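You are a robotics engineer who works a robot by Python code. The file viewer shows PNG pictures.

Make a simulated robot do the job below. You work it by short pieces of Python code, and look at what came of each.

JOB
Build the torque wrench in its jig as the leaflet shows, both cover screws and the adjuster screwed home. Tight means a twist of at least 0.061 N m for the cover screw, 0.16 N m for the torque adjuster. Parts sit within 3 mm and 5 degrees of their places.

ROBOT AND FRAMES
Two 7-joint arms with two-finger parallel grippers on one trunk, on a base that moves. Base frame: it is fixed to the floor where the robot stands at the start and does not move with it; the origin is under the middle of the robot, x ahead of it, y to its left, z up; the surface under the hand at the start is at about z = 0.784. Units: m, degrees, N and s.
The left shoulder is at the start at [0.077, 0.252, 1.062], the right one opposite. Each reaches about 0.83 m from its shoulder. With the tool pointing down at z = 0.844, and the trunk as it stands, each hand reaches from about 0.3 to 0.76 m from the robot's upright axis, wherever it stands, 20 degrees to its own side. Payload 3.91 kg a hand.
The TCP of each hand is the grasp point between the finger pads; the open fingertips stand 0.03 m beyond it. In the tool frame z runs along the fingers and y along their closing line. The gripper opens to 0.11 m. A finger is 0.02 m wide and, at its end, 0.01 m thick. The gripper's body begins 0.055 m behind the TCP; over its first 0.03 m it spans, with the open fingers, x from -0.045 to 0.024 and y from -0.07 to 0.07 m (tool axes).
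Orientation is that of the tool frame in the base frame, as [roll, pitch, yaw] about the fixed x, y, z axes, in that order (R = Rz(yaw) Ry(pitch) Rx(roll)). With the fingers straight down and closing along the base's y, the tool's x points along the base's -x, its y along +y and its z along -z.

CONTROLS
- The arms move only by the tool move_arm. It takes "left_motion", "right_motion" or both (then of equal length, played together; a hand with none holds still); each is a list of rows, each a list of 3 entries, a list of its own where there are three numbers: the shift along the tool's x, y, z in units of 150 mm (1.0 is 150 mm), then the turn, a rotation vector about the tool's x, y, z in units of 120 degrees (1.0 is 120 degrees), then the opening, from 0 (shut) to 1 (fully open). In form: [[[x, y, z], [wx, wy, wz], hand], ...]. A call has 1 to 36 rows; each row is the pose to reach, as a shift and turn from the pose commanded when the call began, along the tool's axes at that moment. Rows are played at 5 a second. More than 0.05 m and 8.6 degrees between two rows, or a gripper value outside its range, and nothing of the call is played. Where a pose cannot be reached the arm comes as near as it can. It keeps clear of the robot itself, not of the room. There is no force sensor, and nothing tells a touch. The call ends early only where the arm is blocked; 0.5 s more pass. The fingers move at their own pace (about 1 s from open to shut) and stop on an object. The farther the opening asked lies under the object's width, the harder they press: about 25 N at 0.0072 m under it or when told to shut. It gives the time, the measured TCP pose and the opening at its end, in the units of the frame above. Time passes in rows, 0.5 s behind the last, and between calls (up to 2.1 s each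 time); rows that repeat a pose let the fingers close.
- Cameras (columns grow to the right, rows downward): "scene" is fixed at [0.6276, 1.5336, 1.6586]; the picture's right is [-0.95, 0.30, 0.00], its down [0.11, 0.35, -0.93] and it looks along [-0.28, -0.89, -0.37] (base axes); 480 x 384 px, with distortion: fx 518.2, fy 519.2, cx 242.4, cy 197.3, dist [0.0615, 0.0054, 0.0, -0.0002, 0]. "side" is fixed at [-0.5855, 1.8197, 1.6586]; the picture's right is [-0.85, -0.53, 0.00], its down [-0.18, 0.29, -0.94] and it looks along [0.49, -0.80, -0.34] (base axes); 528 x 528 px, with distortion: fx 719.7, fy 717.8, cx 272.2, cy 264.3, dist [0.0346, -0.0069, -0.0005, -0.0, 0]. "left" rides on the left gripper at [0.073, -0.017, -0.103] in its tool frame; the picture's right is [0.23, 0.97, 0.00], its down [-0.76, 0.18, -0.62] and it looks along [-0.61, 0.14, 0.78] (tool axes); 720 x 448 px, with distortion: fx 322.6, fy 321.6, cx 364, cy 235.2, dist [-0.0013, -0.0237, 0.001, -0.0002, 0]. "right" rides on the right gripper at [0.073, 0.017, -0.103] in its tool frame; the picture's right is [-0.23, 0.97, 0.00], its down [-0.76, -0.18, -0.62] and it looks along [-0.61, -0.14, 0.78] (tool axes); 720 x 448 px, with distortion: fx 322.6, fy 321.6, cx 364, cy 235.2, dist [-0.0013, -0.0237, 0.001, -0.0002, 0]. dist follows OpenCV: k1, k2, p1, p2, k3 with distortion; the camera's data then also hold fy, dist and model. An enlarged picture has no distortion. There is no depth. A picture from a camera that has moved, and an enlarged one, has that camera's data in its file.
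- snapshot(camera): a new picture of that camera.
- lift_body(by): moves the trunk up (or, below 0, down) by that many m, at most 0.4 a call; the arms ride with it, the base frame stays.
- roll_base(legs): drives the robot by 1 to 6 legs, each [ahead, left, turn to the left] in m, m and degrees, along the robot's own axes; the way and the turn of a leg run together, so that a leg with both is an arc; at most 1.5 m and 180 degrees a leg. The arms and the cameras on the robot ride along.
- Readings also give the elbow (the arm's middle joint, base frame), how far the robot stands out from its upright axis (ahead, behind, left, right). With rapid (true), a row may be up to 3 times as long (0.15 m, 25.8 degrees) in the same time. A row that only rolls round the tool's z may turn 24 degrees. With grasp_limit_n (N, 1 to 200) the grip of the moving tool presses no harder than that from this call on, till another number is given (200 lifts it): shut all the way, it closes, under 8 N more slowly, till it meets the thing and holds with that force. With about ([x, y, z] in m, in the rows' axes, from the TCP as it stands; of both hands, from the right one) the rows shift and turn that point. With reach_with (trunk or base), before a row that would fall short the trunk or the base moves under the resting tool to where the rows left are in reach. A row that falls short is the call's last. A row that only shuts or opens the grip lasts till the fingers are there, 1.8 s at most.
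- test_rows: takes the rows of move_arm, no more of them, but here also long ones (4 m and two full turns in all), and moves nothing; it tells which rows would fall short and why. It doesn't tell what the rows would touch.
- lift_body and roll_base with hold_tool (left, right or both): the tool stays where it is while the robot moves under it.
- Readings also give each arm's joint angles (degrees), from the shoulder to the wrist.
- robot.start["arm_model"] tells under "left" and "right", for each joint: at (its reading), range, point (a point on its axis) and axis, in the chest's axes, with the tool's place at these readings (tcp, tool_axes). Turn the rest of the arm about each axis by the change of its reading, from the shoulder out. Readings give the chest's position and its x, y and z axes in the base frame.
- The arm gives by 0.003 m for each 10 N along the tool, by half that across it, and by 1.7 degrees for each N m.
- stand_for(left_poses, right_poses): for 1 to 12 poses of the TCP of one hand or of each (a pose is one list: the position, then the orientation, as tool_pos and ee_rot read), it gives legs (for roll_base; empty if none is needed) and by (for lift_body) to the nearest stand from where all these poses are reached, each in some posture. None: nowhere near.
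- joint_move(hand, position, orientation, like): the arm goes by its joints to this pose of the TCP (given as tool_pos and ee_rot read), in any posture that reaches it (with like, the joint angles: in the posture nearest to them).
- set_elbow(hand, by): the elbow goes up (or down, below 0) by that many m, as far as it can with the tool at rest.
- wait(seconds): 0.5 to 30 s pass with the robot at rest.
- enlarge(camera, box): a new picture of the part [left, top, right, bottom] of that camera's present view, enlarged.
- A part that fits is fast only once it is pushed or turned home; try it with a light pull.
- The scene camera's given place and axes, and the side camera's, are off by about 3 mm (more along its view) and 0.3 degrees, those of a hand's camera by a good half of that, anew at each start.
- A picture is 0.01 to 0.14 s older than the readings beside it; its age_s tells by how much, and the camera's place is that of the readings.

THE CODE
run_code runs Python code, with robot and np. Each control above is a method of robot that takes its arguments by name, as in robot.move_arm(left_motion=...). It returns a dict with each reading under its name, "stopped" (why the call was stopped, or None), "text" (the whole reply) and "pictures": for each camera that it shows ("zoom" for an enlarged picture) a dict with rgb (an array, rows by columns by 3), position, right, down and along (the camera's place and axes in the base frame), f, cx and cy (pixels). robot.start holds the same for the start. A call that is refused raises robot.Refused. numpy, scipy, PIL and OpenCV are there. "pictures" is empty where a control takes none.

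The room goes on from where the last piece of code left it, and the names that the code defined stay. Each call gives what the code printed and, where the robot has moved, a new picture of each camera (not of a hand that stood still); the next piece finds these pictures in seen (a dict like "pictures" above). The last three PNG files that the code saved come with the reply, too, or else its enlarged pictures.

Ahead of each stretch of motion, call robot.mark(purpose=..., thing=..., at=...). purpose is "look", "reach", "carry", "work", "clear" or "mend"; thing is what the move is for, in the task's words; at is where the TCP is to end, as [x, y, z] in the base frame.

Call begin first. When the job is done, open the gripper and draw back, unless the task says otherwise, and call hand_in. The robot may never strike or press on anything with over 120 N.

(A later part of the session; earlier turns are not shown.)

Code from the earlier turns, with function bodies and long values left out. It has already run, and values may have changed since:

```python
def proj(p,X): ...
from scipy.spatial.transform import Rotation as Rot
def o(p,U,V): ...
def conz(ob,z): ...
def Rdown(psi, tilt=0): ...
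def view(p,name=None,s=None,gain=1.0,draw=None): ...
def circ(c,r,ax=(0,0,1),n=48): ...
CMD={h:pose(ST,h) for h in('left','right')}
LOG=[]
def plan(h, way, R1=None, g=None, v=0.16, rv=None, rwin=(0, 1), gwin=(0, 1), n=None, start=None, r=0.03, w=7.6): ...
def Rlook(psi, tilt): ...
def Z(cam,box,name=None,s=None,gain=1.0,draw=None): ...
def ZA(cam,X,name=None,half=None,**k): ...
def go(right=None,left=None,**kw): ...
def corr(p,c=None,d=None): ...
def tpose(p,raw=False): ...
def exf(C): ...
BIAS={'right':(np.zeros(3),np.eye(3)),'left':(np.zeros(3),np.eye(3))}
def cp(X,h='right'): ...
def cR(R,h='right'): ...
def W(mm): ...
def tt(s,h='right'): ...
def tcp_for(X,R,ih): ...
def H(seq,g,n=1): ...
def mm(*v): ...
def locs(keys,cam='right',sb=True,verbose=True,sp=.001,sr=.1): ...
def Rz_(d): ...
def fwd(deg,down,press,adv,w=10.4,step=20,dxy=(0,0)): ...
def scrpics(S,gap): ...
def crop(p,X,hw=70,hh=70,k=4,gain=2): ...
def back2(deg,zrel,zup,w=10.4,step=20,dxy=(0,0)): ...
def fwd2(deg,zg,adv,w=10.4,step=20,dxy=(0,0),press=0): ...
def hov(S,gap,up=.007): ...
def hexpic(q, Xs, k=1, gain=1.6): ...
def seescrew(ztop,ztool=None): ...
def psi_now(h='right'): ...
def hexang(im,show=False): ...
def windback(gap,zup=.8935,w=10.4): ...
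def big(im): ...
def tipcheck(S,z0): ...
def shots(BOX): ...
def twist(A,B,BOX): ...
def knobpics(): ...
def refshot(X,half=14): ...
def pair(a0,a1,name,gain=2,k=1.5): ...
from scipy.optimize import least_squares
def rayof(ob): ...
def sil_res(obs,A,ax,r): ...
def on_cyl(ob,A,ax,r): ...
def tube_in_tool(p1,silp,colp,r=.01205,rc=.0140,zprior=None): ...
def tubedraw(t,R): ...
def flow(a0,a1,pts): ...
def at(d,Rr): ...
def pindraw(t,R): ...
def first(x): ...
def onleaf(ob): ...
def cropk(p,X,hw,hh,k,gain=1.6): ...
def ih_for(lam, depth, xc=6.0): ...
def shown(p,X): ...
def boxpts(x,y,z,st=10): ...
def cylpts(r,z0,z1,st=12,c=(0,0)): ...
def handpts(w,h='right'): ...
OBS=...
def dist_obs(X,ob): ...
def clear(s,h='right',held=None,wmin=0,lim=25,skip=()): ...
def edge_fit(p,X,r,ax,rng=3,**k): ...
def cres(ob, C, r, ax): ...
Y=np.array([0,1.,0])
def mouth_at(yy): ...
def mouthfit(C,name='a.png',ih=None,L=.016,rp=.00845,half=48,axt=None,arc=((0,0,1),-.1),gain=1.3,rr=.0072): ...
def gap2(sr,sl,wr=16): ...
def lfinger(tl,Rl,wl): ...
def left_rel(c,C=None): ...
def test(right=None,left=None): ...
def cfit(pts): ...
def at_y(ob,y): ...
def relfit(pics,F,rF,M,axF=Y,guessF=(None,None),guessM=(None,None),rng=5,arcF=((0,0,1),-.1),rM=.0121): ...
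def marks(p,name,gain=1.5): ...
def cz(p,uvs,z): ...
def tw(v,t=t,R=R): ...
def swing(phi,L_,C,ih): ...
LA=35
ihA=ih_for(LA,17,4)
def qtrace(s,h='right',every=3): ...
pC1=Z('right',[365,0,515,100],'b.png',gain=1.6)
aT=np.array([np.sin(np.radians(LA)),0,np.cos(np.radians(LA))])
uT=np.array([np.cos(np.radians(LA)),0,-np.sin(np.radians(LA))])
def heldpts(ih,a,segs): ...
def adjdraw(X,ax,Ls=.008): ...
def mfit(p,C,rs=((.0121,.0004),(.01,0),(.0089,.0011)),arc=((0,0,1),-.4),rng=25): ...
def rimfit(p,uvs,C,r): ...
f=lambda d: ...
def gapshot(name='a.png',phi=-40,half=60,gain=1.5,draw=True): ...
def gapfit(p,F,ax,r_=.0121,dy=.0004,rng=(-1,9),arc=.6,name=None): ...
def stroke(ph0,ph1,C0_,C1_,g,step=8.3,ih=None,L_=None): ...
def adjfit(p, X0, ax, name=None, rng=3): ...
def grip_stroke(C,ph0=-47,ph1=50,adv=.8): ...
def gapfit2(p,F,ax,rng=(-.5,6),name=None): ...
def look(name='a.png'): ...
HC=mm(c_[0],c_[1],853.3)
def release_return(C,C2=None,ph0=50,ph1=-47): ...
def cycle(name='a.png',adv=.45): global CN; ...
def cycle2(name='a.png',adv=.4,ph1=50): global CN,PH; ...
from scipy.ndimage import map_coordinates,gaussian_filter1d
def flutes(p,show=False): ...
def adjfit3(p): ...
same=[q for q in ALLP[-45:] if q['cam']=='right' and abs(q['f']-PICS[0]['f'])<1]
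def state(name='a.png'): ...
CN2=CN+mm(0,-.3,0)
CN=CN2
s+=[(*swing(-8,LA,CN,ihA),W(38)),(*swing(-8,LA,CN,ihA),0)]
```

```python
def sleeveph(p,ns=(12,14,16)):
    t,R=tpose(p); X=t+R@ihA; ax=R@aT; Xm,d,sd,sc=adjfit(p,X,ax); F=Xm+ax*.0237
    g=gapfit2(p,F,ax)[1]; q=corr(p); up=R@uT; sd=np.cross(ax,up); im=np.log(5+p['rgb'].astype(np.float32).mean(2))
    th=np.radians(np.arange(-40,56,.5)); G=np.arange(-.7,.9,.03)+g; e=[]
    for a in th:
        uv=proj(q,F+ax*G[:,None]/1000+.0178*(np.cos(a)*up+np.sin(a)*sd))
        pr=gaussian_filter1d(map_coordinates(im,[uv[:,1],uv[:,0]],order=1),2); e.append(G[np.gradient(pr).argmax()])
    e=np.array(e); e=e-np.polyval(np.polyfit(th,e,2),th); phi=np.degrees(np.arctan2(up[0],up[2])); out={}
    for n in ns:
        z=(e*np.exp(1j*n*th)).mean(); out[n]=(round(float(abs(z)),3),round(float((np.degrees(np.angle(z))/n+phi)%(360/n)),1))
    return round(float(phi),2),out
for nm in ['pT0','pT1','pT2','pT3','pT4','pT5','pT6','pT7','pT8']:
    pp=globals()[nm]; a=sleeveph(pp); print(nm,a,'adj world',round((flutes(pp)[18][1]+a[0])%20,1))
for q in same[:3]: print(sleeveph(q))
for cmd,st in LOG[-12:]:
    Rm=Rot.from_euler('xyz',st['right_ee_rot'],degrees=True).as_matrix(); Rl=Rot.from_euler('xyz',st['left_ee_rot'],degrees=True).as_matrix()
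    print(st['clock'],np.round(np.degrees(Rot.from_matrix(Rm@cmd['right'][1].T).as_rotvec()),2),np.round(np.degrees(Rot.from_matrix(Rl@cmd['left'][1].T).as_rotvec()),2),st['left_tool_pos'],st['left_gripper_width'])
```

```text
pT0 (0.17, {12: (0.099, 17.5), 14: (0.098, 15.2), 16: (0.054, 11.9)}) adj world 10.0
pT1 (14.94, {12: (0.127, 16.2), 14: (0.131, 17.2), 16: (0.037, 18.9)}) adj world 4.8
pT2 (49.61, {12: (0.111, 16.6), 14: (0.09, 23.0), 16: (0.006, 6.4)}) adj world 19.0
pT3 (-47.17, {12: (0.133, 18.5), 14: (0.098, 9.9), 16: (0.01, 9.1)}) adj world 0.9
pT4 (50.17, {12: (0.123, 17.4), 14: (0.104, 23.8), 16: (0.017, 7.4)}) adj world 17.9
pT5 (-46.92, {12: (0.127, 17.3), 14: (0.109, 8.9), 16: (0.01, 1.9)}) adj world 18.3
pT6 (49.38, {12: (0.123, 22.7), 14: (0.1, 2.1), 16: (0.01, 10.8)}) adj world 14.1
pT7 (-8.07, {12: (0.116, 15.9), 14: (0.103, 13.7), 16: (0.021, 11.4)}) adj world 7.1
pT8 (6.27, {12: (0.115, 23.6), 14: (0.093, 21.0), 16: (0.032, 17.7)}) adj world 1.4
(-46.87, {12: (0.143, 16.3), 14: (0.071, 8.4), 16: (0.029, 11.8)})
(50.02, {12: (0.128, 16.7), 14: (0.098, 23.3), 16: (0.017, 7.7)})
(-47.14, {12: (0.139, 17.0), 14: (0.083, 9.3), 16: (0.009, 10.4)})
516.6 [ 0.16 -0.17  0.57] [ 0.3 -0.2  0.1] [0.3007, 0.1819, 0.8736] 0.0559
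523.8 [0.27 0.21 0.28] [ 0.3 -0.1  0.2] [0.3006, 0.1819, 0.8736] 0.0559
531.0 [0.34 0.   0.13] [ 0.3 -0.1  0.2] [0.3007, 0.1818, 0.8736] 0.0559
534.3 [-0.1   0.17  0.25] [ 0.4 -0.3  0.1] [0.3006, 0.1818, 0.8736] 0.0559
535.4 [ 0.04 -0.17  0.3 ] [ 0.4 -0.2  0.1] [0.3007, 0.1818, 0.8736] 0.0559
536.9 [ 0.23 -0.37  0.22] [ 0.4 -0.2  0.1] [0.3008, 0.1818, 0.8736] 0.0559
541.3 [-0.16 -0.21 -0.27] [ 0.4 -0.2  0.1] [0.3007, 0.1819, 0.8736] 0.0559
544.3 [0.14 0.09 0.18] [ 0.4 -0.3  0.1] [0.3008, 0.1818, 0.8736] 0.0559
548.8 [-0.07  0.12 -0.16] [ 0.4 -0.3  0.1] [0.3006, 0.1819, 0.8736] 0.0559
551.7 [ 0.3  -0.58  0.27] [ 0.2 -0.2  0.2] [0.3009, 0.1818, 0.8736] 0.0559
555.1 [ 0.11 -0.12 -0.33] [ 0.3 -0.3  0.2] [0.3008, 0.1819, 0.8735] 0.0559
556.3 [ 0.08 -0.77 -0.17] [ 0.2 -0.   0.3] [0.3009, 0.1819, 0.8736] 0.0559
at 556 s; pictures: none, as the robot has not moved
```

```python
capT=[(305,460),(320,385),(360,315),(420,258),(478,220),(540,194),(605,182),(665,182),(725,198),(775,235),(800,290),(795,360),(745,455),(650,540),(550,585),(440,592),(350,565),(315,520)]
capC=[(250,430),(262,365),(290,308),(332,250),(388,198),(452,153),(526,124),(600,105),(670,100),(735,115),(785,143),(820,180),(836,228),(836,285),(825,338)]
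capG=[(245,400),(255,335),(280,275),(320,210),(380,152),(450,105),(530,75),(590,62),(665,64),(725,78),(772,105),(808,140)]
capB=[(215,225),(230,155),(270,75),(330,5)]
def capfit(p,sets,zb):
    def res(v):
        c=v[:2]; out=[]
        for uvs,z,r_ in zip(sets,(v[2],v[3],v[4],zb),(v[5],v[6],v[7],v[7])):
            P=np.array([conz(o(p,*uv),z/1000) for uv in uvs])[:,:2]*1000; out+=list(np.linalg.norm(P-c,axis=1)-r_)
        return out
    s=least_squares(res,[518.7,-30.5,796,794,792,11,13,13.3]); return np.round(s.x,2),round(float(np.std(s.fun)),2)
for zb in (783.7,784.7): print(zb,capfit(pC1,(capT,capC,capG,capB),zb))
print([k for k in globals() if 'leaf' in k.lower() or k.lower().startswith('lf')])
print(np.round(CN*1000,2))
pLf=Z('scene',[30,190,150,380],'a.png',s=1.3)
print(pLf['rgb'].shape)
```

```text
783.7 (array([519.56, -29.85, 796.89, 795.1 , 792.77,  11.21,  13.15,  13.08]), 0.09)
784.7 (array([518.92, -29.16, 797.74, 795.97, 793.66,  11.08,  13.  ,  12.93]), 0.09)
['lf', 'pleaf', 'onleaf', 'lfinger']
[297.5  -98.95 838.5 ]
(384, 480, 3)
at 556 s; pictures: a.png
```

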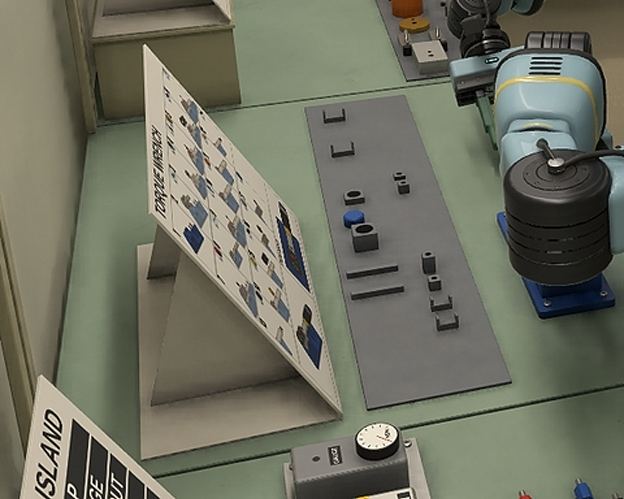

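```python
B1=conz(o(pLf,340,417),.784); B2=conz(o(pLf,302,222),.784); print(np.round(B1*1000),np.round(B2*1000))
def aty(ob,y):
    oo,d=rayof(ob); return oo+d*(y-oo[1])/d[1]
T1=aty(o(pLf,150,212),B1[1]); T2=aty(o(pLf,145,45),B2[1]); print(np.round(T1*1000),np.round(T2*1000))
pCs=ZA('scene',mm(518.7,-30.5,790),None,half=10)
c=mm(518.9,-30.2,0)
view(pCs,'a.png',gain=1.5,draw=[circ(c+mm(0,0,783.7),.013),circ(c+mm(0,0,796.7),.0111),circ(c+mm(0,0,794.9),.013)]); view(pCs,'b.png',gain=1.5)
```

```text
[576. 357. 784.] [581. -53. 784.]
[ 724.  357. 1043.] [ 736.  -53. 1046.]
at 556 s; pictures: a.png, b.png
```

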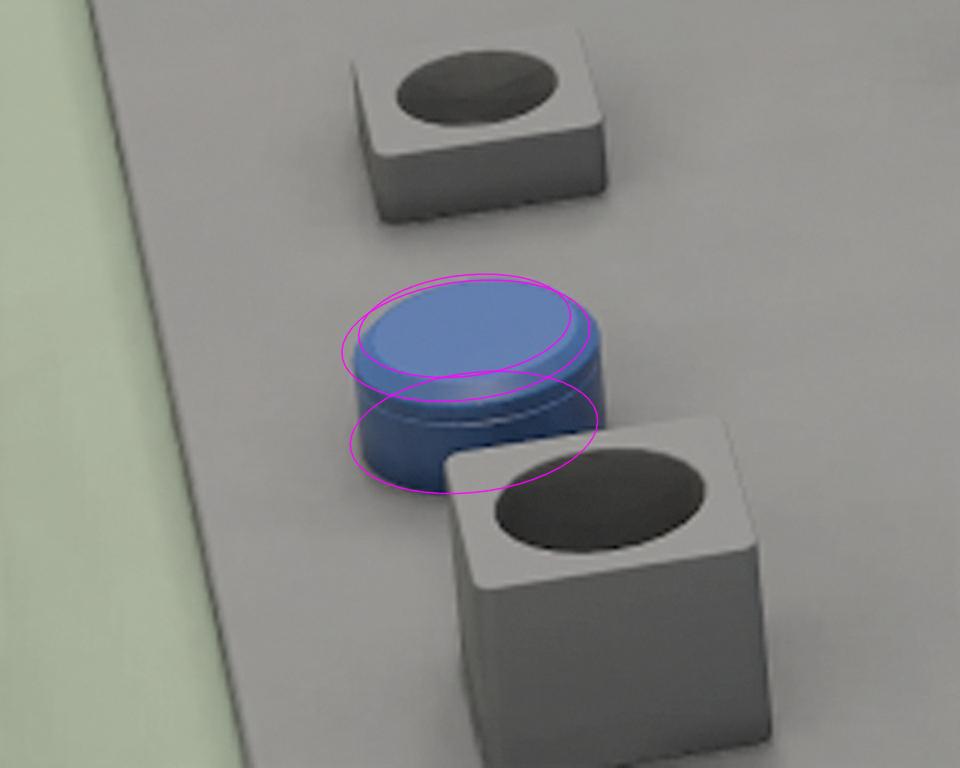

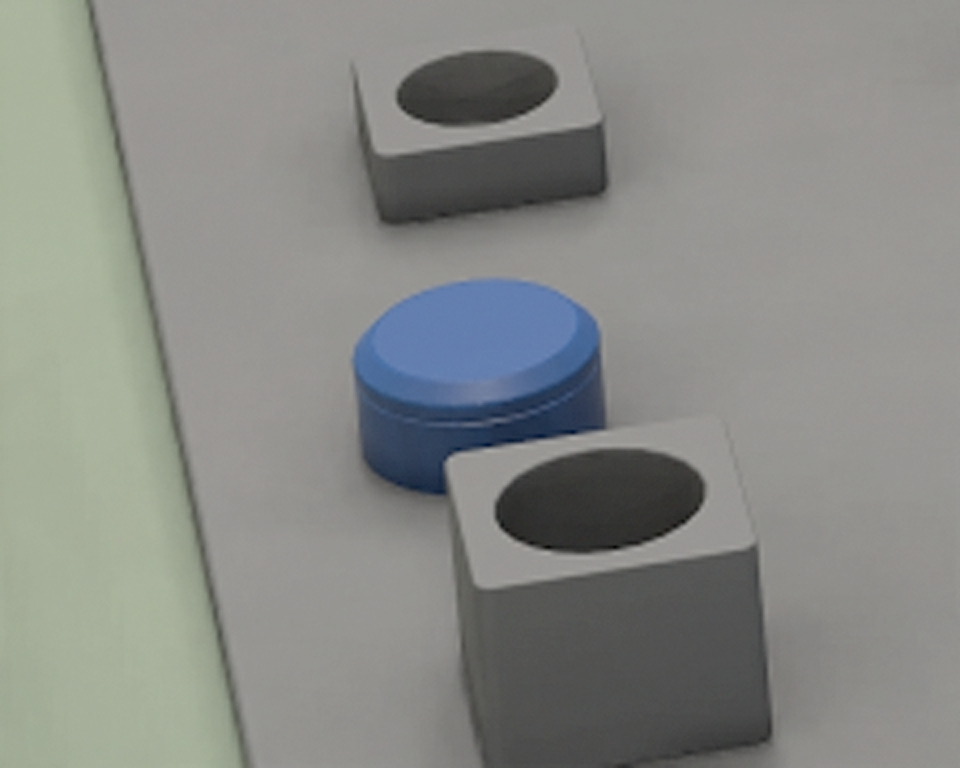

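```python
OBS.pop('adj',None); OBS['astand']=('box',498,525,-104,-78,793); OBS['tube']=('box',280,317,-106,117,857)
LC=13; ihC=ih_for(LC,8.5,3); aC=np.array([np.sin(np.radians(LC)),0,np.cos(np.radians(LC))]); uC=np.array([aC[2],0,-aC[0]])
CAP=mm(518.5,-30.3,796.3)
P0,R0=CMD['right']
for psi in (90,105):
    RC=Rlook(psi,LC); TC=tcp_for(CAP,RC,ihC)
    s0=[(*swing(5,LA,CN,ihA),W(44))]
    s=s0+plan('right',[P0+mm(1,-22,34),mm(390,-110,915),TC+mm(-12,-6,62),TC+mm(.7,1,26)],R1=RC,g=W(42),rwin=(.14,.95),gwin=(.5,.8),v=.17,r=.02,start=s0[-1])
    s2=s+plan('right',[TC],start=s[-1],v=.05)
    print(psi,np.round(TC*1000,1),len(s),tt(s2)); clear(s2,lim=25); qtrace(s2,every=5)
    print(min(gap2(s2,[(*CMD['left'],W(56))])))
    if psi==90: sCap=s; RC0,TC0=RC,TC
RC,TC=RC0,TC0
for p_,R_,g_ in sCap[:6]: print(np.round(p_*1000,1))
```

```text
90 [518.5 -26.4 818.2] 15 OK
{('fing', 'tube'): (1.4, 0), ('fing', 'cap'): (6.8, 17), ('fing', 'table'): (2.2, 19)}
0 [ 299. -109.  853.] [ 86.  94. -76. 128. -43.  52. -81.] 0.0
5 [ 364. -116.  907.] [ 96.  82. -64. 123. -60.  70. -54.] 0.0
10 [473. -55. 890.] [112.  48. -74. 107. -91.  98. -31.] 0.0
15 [519. -25. 842.] [ 113.   33.  -84.   93. -104.  103.  -30.] 0.0
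19 [518. -26. 818.] [ 111.   33.  -85.   93. -106.  101.  -30.] 0.0
133
105 [517.5 -26.5 818.2] 15 OK
{('fing', 'tube'): (1.4, 0), ('fing', 'cap'): (6.7, 17), ('fing', 'table'): (2.2, 19)}
0 [ 299. -109.  853.] [ 86.  94. -76. 128. -43.  52. -81.] 0.0
5 [ 364. -116.  907.] [ 96.  82. -64. 122. -59.  71. -57.] 0.0
10 [472. -55. 890.] [111.  48. -73. 108. -92.  97. -42.] 0.0
15 [518. -26. 842.] [ 113.   34.  -84.   97. -106.  102.  -44.] 0.0
19 [517. -26. 818.] [ 111.   34.  -85.   96. -108.   99.  -44.] 0.0
113
[ 298.7 -109.2  852.7]
[ 299.  -112.7  858.1]
[ 300.1 -123.1  874.4]
[ 316.3 -127.4  891.6]
[ 340.3 -121.7  899.3]
[ 364.3 -116.1  906.9]
at 556 s; pictures: scene, side
```

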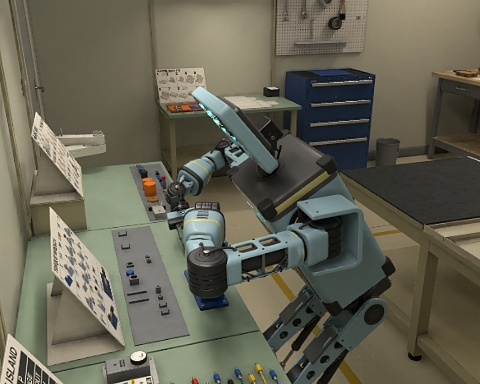

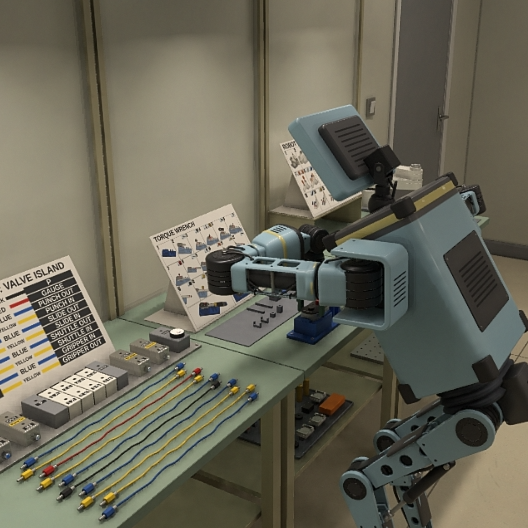

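```python
s0=[(*swing(0,LA,CN,ihA),W(44))]
robot.mark(purpose='clear',thing='torque adjuster',at=[round(float(v),4) for v in s0[0][0]])
r=go(H(s0,W(44),1)); PH=0
pT9=state('a.png'); a=sleeveph(pT9); print(a,'adj world',round((flutes(pT9)[18][1]+a[0])%20,1))
q=locs(['b3','b4'],sb=False)
t,R=tpose(q); print(np.round((t-CMD['right'][0])*1000,2),np.round((t+R@ihA)*1000,2))
view(pT9,'b.png',gain=1.5)
```

```text
right t 556.9 pos [ 296.9 -108.7  854.3] err [-0.6   0.53  1.58] roterr [ 0.2   0.11 -0.04] w 43.8 q [ 85  95 -76 130 -42  49 -86] stopped None
in hand [-0.6  0.6 -0.1] gap 1.3 phase (np.float64(0.121), np.float64(-5.5))
(0.05, {12: (0.118, 16.8), 14: (0.091, 14.2), 16: (0.029, 10.6)}) adj world 14.6
raw {'b3': [0.4, 0.55], 'b4': [0.18, 0.54]}
loc [-0.33  0.02 -0.53] [-0.011  0.007  0.002] res px [-0.1  0.1  0.1 -0.1]
fit {'b3': [0.01, 0.0], 'b4': [-0.01, -0.0]}
[-0.52  0.24 -0.59] [296.97 -98.64 837.96]
at 557 s; pictures: scene, right, side, a.png, b.png
```

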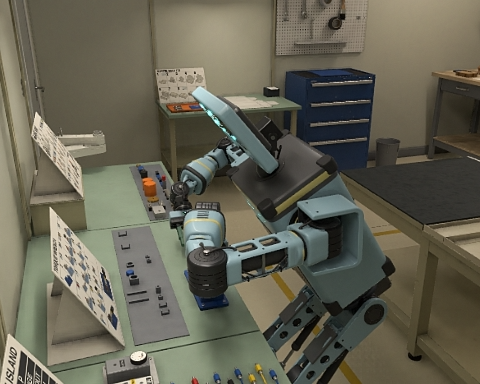

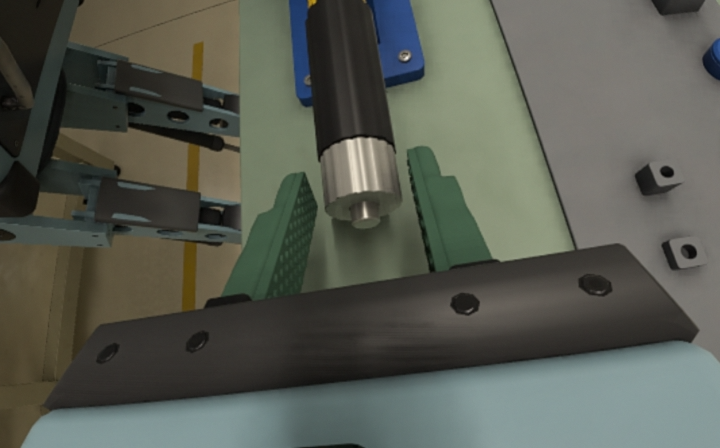

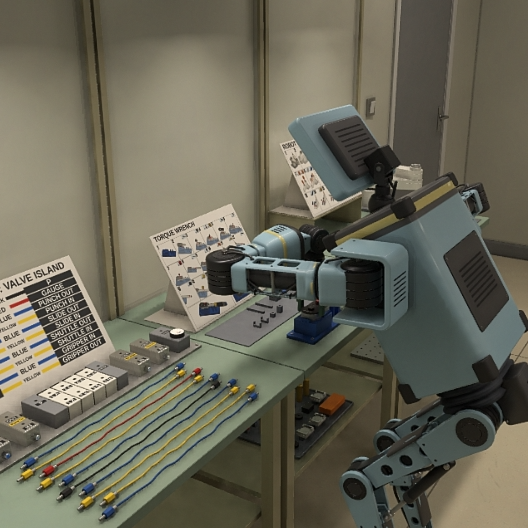

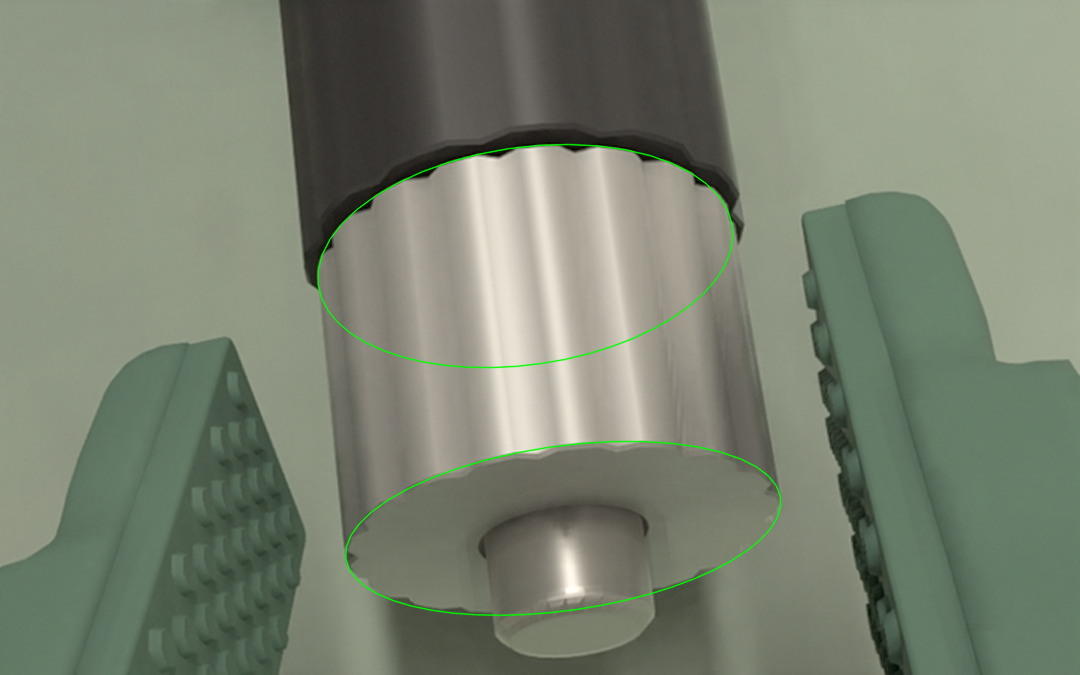

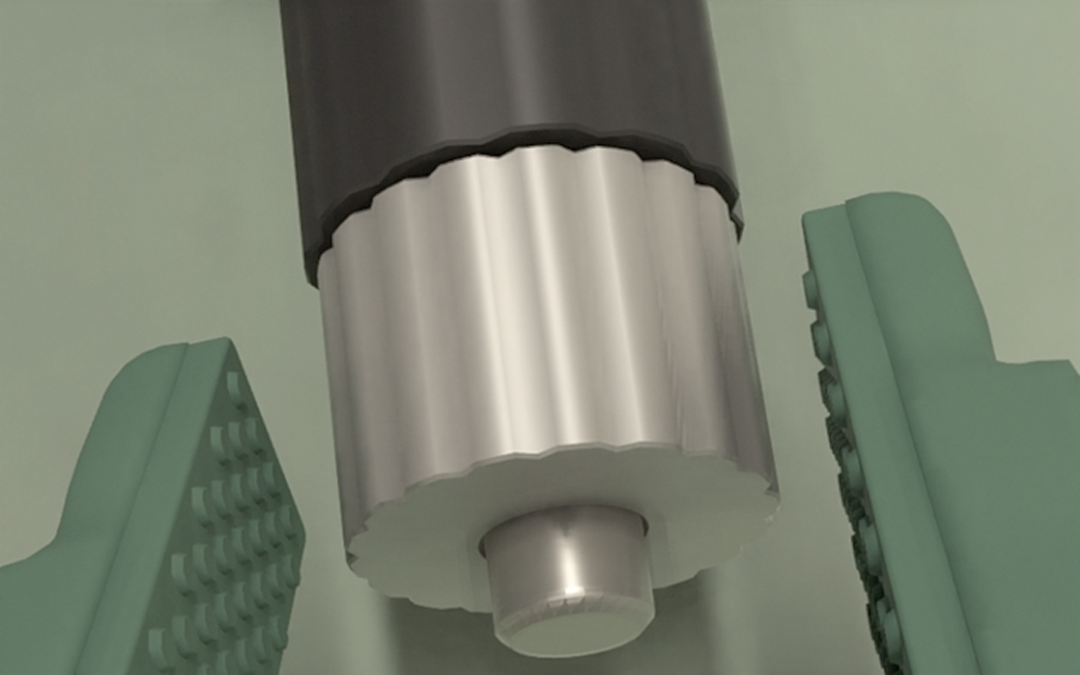

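```python
AR=mm(297.6,-98.7,837.4)
P0,R0=CMD['right']
s=plan('right',[P0+mm(1,-22,34),mm(390,-110,915),TC+mm(-12,-6,62),TC+mm(.7,1,26)],R1=RC,g=W(40),rwin=(.14,.95),gwin=(.5,.8),v=.17,r=.02)
robot.mark(purpose='reach',thing='blue end cap',at=[round(float(v),4) for v in TC])
r=go(s)
q=locs(['gstand'],sb=True)
pC2=ZA('right',CAP+mm(0,0,-5),None,half=60)
view(pC2,'a.png',gain=1.6,draw=[circ(CAP,.0111),circ(CAP-mm(0,0,1.9),.013),circ(CAP-mm(0,0,12.6),.013)]); view(pC2,'b.png',gain=1.6)
```

```text
right t 560.1 pos [519.9 -25.9 845.2] err [ 0.7  -0.54  1.01] roterr [ 0.2  -0.1  -0.28] w 39.9 q [ 115   33  -86   94 -102  102  -30] stopped None
raw {'gstand': [0.08, 0.5]}
loc [-0.05 -0.46  0.14] [-0.002  0.001  0.001] res px [0. 0.]
fit {'gstand': [0.0, 0.0]}
true [519.   -25.62 844.54] bias [-0.2  -0.26  0.35] [ 0.4  -0.01 -0.16]
at 560 s; pictures: scene, right, side, a.png, b.png
```

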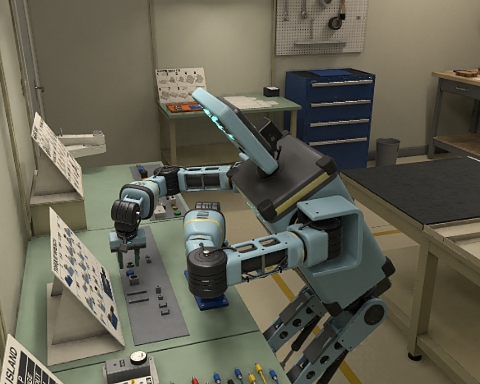

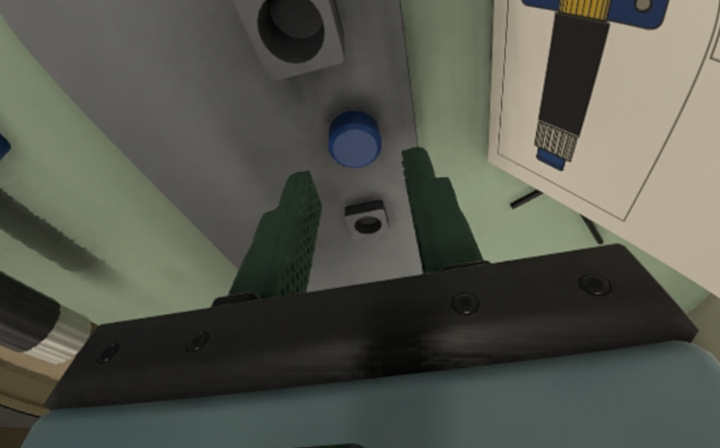

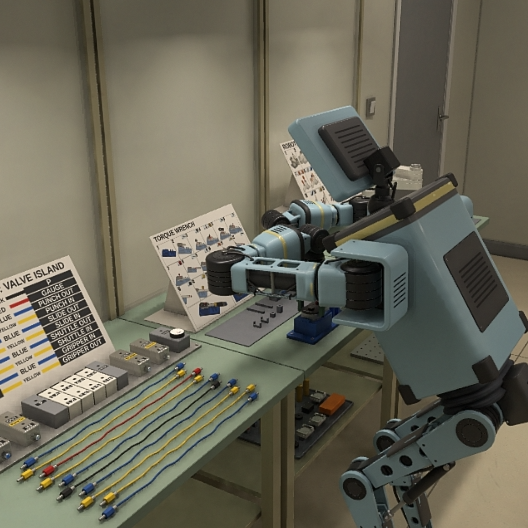

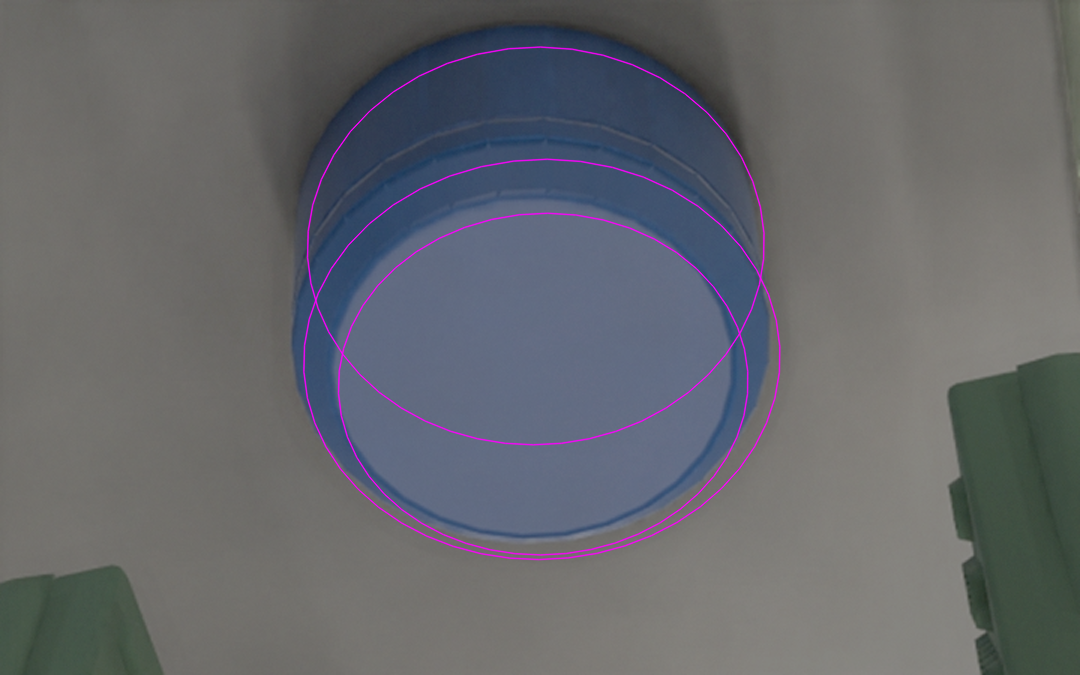

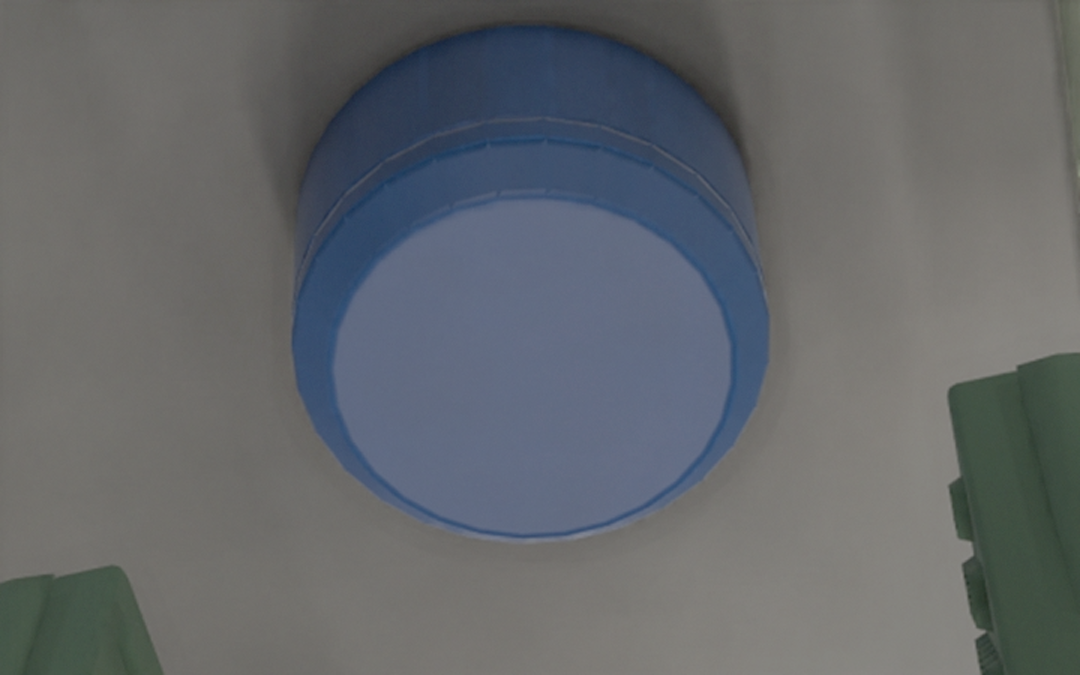

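```python
sT=[(332,370),(345,310),(385,250),(452,206),(500,194),(548,193),(600,202),(680,245),(720,298),(737,360),(722,425),(680,483),(620,521),(530,539),(440,521),(380,480),(345,425)]
sC=[(292,345),(300,295),(345,218),(388,184),(437,158),(488,144),(546,141),(602,150),(653,168),(700,198),(738,240),(760,285),(769,340),(757,400),(300,395)]
sG=[(305,262),(345,195),(388,160),(436,135),(488,120),(545,117),(600,126),(650,144),(697,174),(735,215)]
sB=[(305,180),(335,118),(385,68),(450,36),(525,23),(600,33),(670,68),(720,120),(745,172)]
v,e=capfit(pC2,(sT,sC,sG,sB),783.7); print(v,e)
pAd=Z('right',[0,270,130,390],None); 
view(pAd,'a.png',gain=1.5,draw=[circ(AR,.01685,Y),circ(AR+mm(0,23.7,0),.01685,Y),circ(AR+mm(0,24.5,0),.0178,Y)])
```

```text
[518.35 -28.67 796.8  795.   792.68  10.96  12.85  12.78] 0.08
at 560 s; pictures: a.png
```

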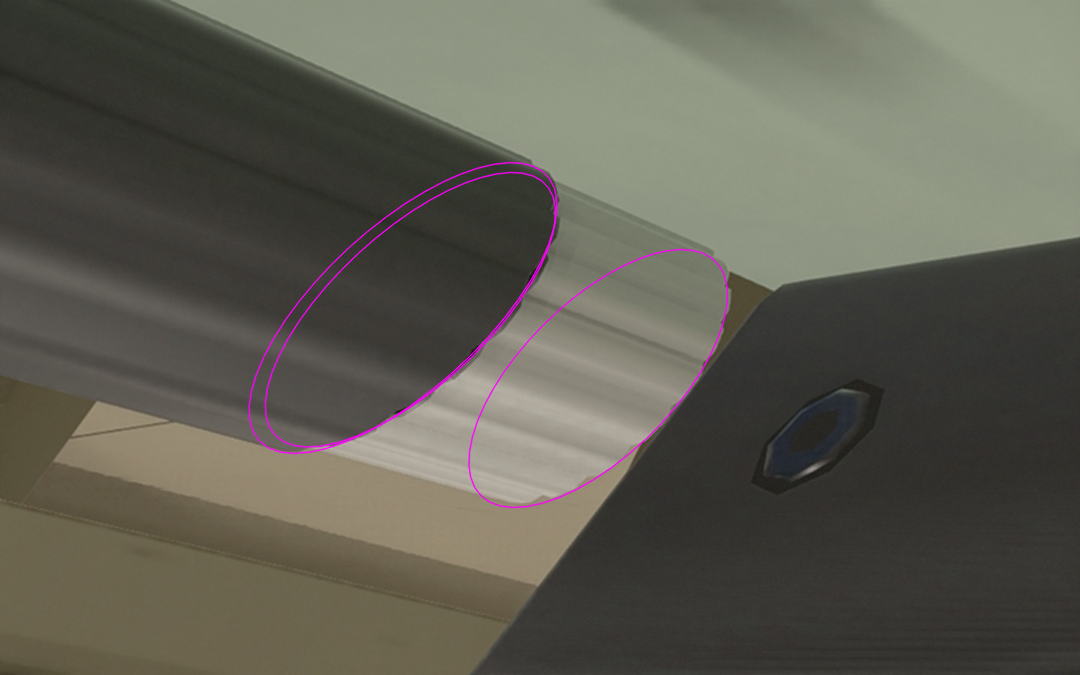

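```python
CAP=mm(518.35,-28.67,796.8); ihC=ih_for(LC,8.7,3)
BIAS['right']=(BIAS['right'][0],Rot.from_rotvec(np.radians([.25,-.05,-.2])).as_matrix())
TC=tcp_for(CAP,RC,ihC)
s=plan('right',[cp(TC)],R1=cR(RC),g=W(33),gwin=(.4,1),v=.05)
s=H(H(s,W(29.5),1),0,1)
r=go(s)
def capdraw(X,ax,col=(0,255,0)): return [(circ(X,.01096,ax),col),(circ(X+ax*.0018,.01285,ax),col),(circ(X+ax*.0131,.0128,ax),col)]
pC3=Z('right',[290,130,430,230]); t,R=tpose(pC3); X=t+R@ihC; ax=R@aC; print(np.round(X*1000,2),ax)
view(pC3,'a.png',gain=1.7,draw=capdraw(X,ax)); view(pC3,'b.png',gain=1.7)
```

```text
right t 562.1 pos [517.  -25.4 818.6] err [-1.55 -0.93  0.45] roterr [ 0.05  0.05 -0.12] w 25.0 q [ 113   32  -87   93 -104  100  -30] stopped None
[517.75 -28.88 798.71] [-0.0025 -0.002  -1.    ]
at 562 s; pictures: scene, right, side, a.png, b.png
```

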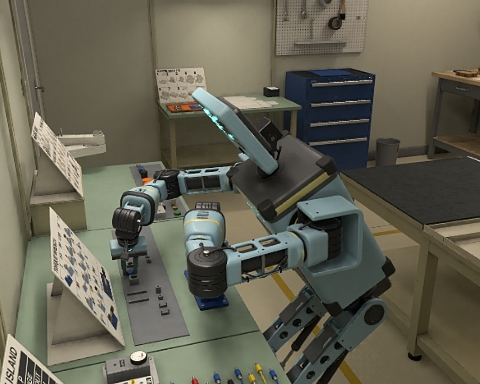

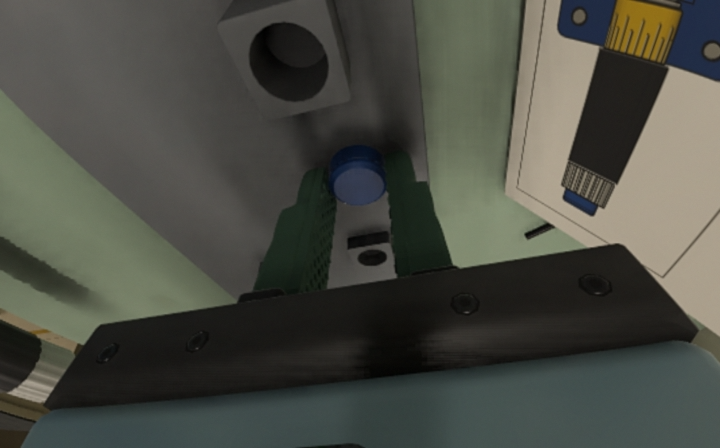

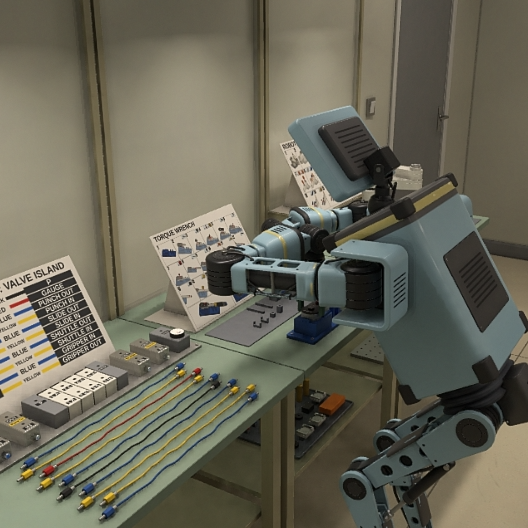

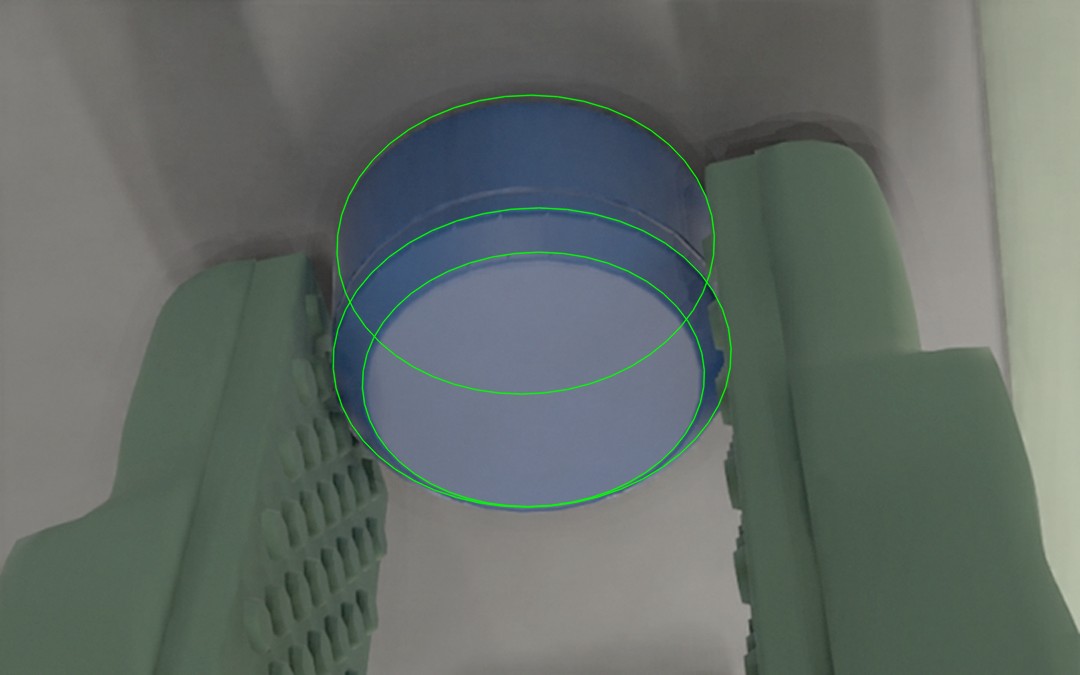

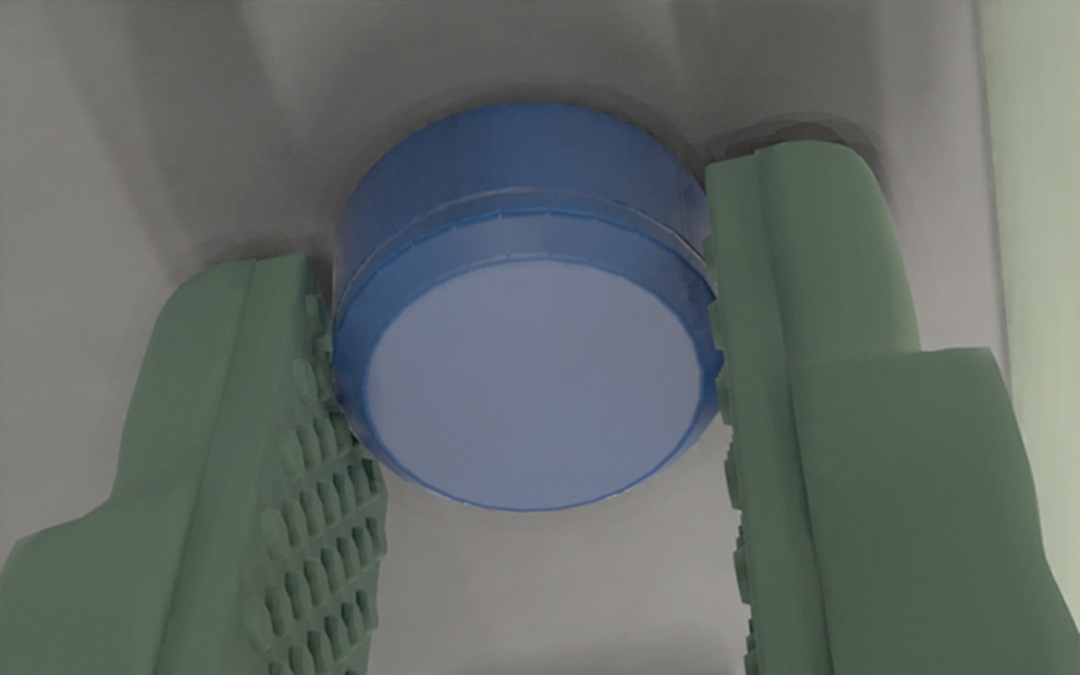

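```python
ihC=ihC-uC*.00025-aC*.00015
BIAS['right']=(mm(-.6,-.3,-.2),np.eye(3))
RI=Rdown(90,90-LC); XC0=AR+mm(0,-24.7,0); PI_=cp(tcp_for(XC0,RI,ihC))
HCp=heldpts(ihC,aC,[(12.9,0,13.1)])
T0=CMD['right'][0]
s=plan('right',[T0+mm(0,0,50),mm(400,-135,890),PI_+mm(8,-22,16),PI_],R1=RI,rwin=(.08,.88),v=.16,r=.025)
OBS.pop('cap',None)
print(len(s),tt(s),np.round(PI_*1000,1)); clear(s,held=HCp,wmin=25,lim=25); print(min(gap2(s,[(*CMD['left'],W(56))])))
qtrace(s,every=5)
sCarry=s
```

```text
17 OK [ 298.2 -144.6  841.8]
{('fing', 'table'): (7.7, 0), ('held', 'table'): (5.0, 0), ('fing', 'tube'): (6.7, 16), ('held', 'tube'): (4.0, 16)}
132
0 [519. -24. 824.] [ 114.   32.  -87.   93. -104.  101.  -30.] 0.0
5 [469. -71. 877.] [108.  56. -72. 109. -86.  86. -38.] 0.0
10 [ 385. -140.  885.] [ 88.  85. -65. 114. -44.  63. -78.] 0.0
15 [ 300. -149.  845.] [  75.   94.  -78.  115.  -11.   62. -121.] 0.0
16 [ 298. -145.  842.] [  75.   94.  -78.  115.  -11.   61. -121.] 0.0
at 562 s; pictures: scene, side
```

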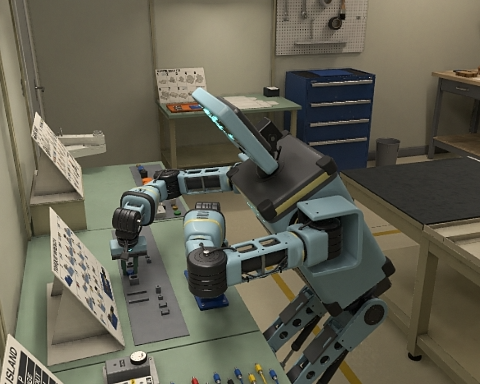

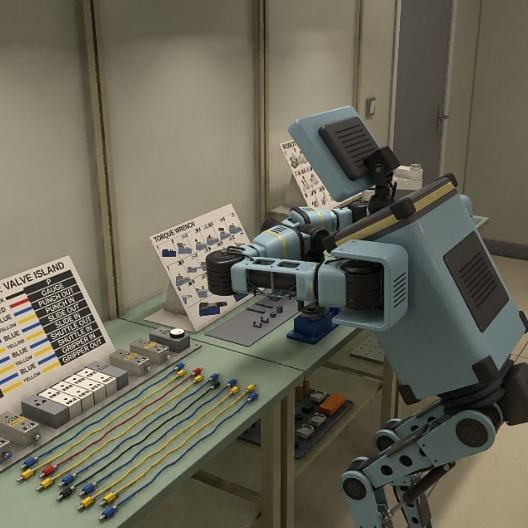

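```python
robot.mark(purpose='carry',thing='blue end cap',at=[round(float(v),4) for v in PI_+mm(0,11.6,0)])
r=go(sCarry)
q=locs(['b3','b4'],sb=True)
pC4=Z('right',[280,100,440,220]); t,R=tpose(pC4); X=t+R@ihC; ax=R@aC; print('cap top',np.round(X*1000,2),np.round(ax,4))
def adraw(A): return [circ(A,.01685,Y),circ(A+mm(0,23.7,0),.01685,Y),circ(A,.0065,Y)]
view(pC4,'a.png',gain=1.6,draw=capdraw(X,ax)+adraw(AR)); view(pC4,'b.png',gain=1.6)
pS=ZA('scene',AR,'c.png',half=24,gain=1.5)
```

```text
right t 565.9 pos [ 298.5 -143.8  841.4] err [ 0.3   0.84 -0.39] roterr [ 0.    0.16 -0.12] w 25.0 q [  71   93  -75  115  -11   61 -121] stopped None
raw {'b3': [0.4, 0.98], 'b4': [-1.28, 2.65]}
loc [-0.15  3.42 -2.82] [-0.026 -0.467  0.092] res px [-1.2 -1.3  1.3  1.4]
fit {'b3': [0.07, -0.27], 'b4': [-0.13, 0.28]}
true [ 298.31 -142.1   838.87] bias [ 0.11  2.54 -2.92] [ 0.15 -0.35 -0.08]
cap top [ 298.37 -120.55  834.74] [0.0014 1.     0.0026]
at 566 s; pictures: scene, right, side, a.png, b.png, c.png
```

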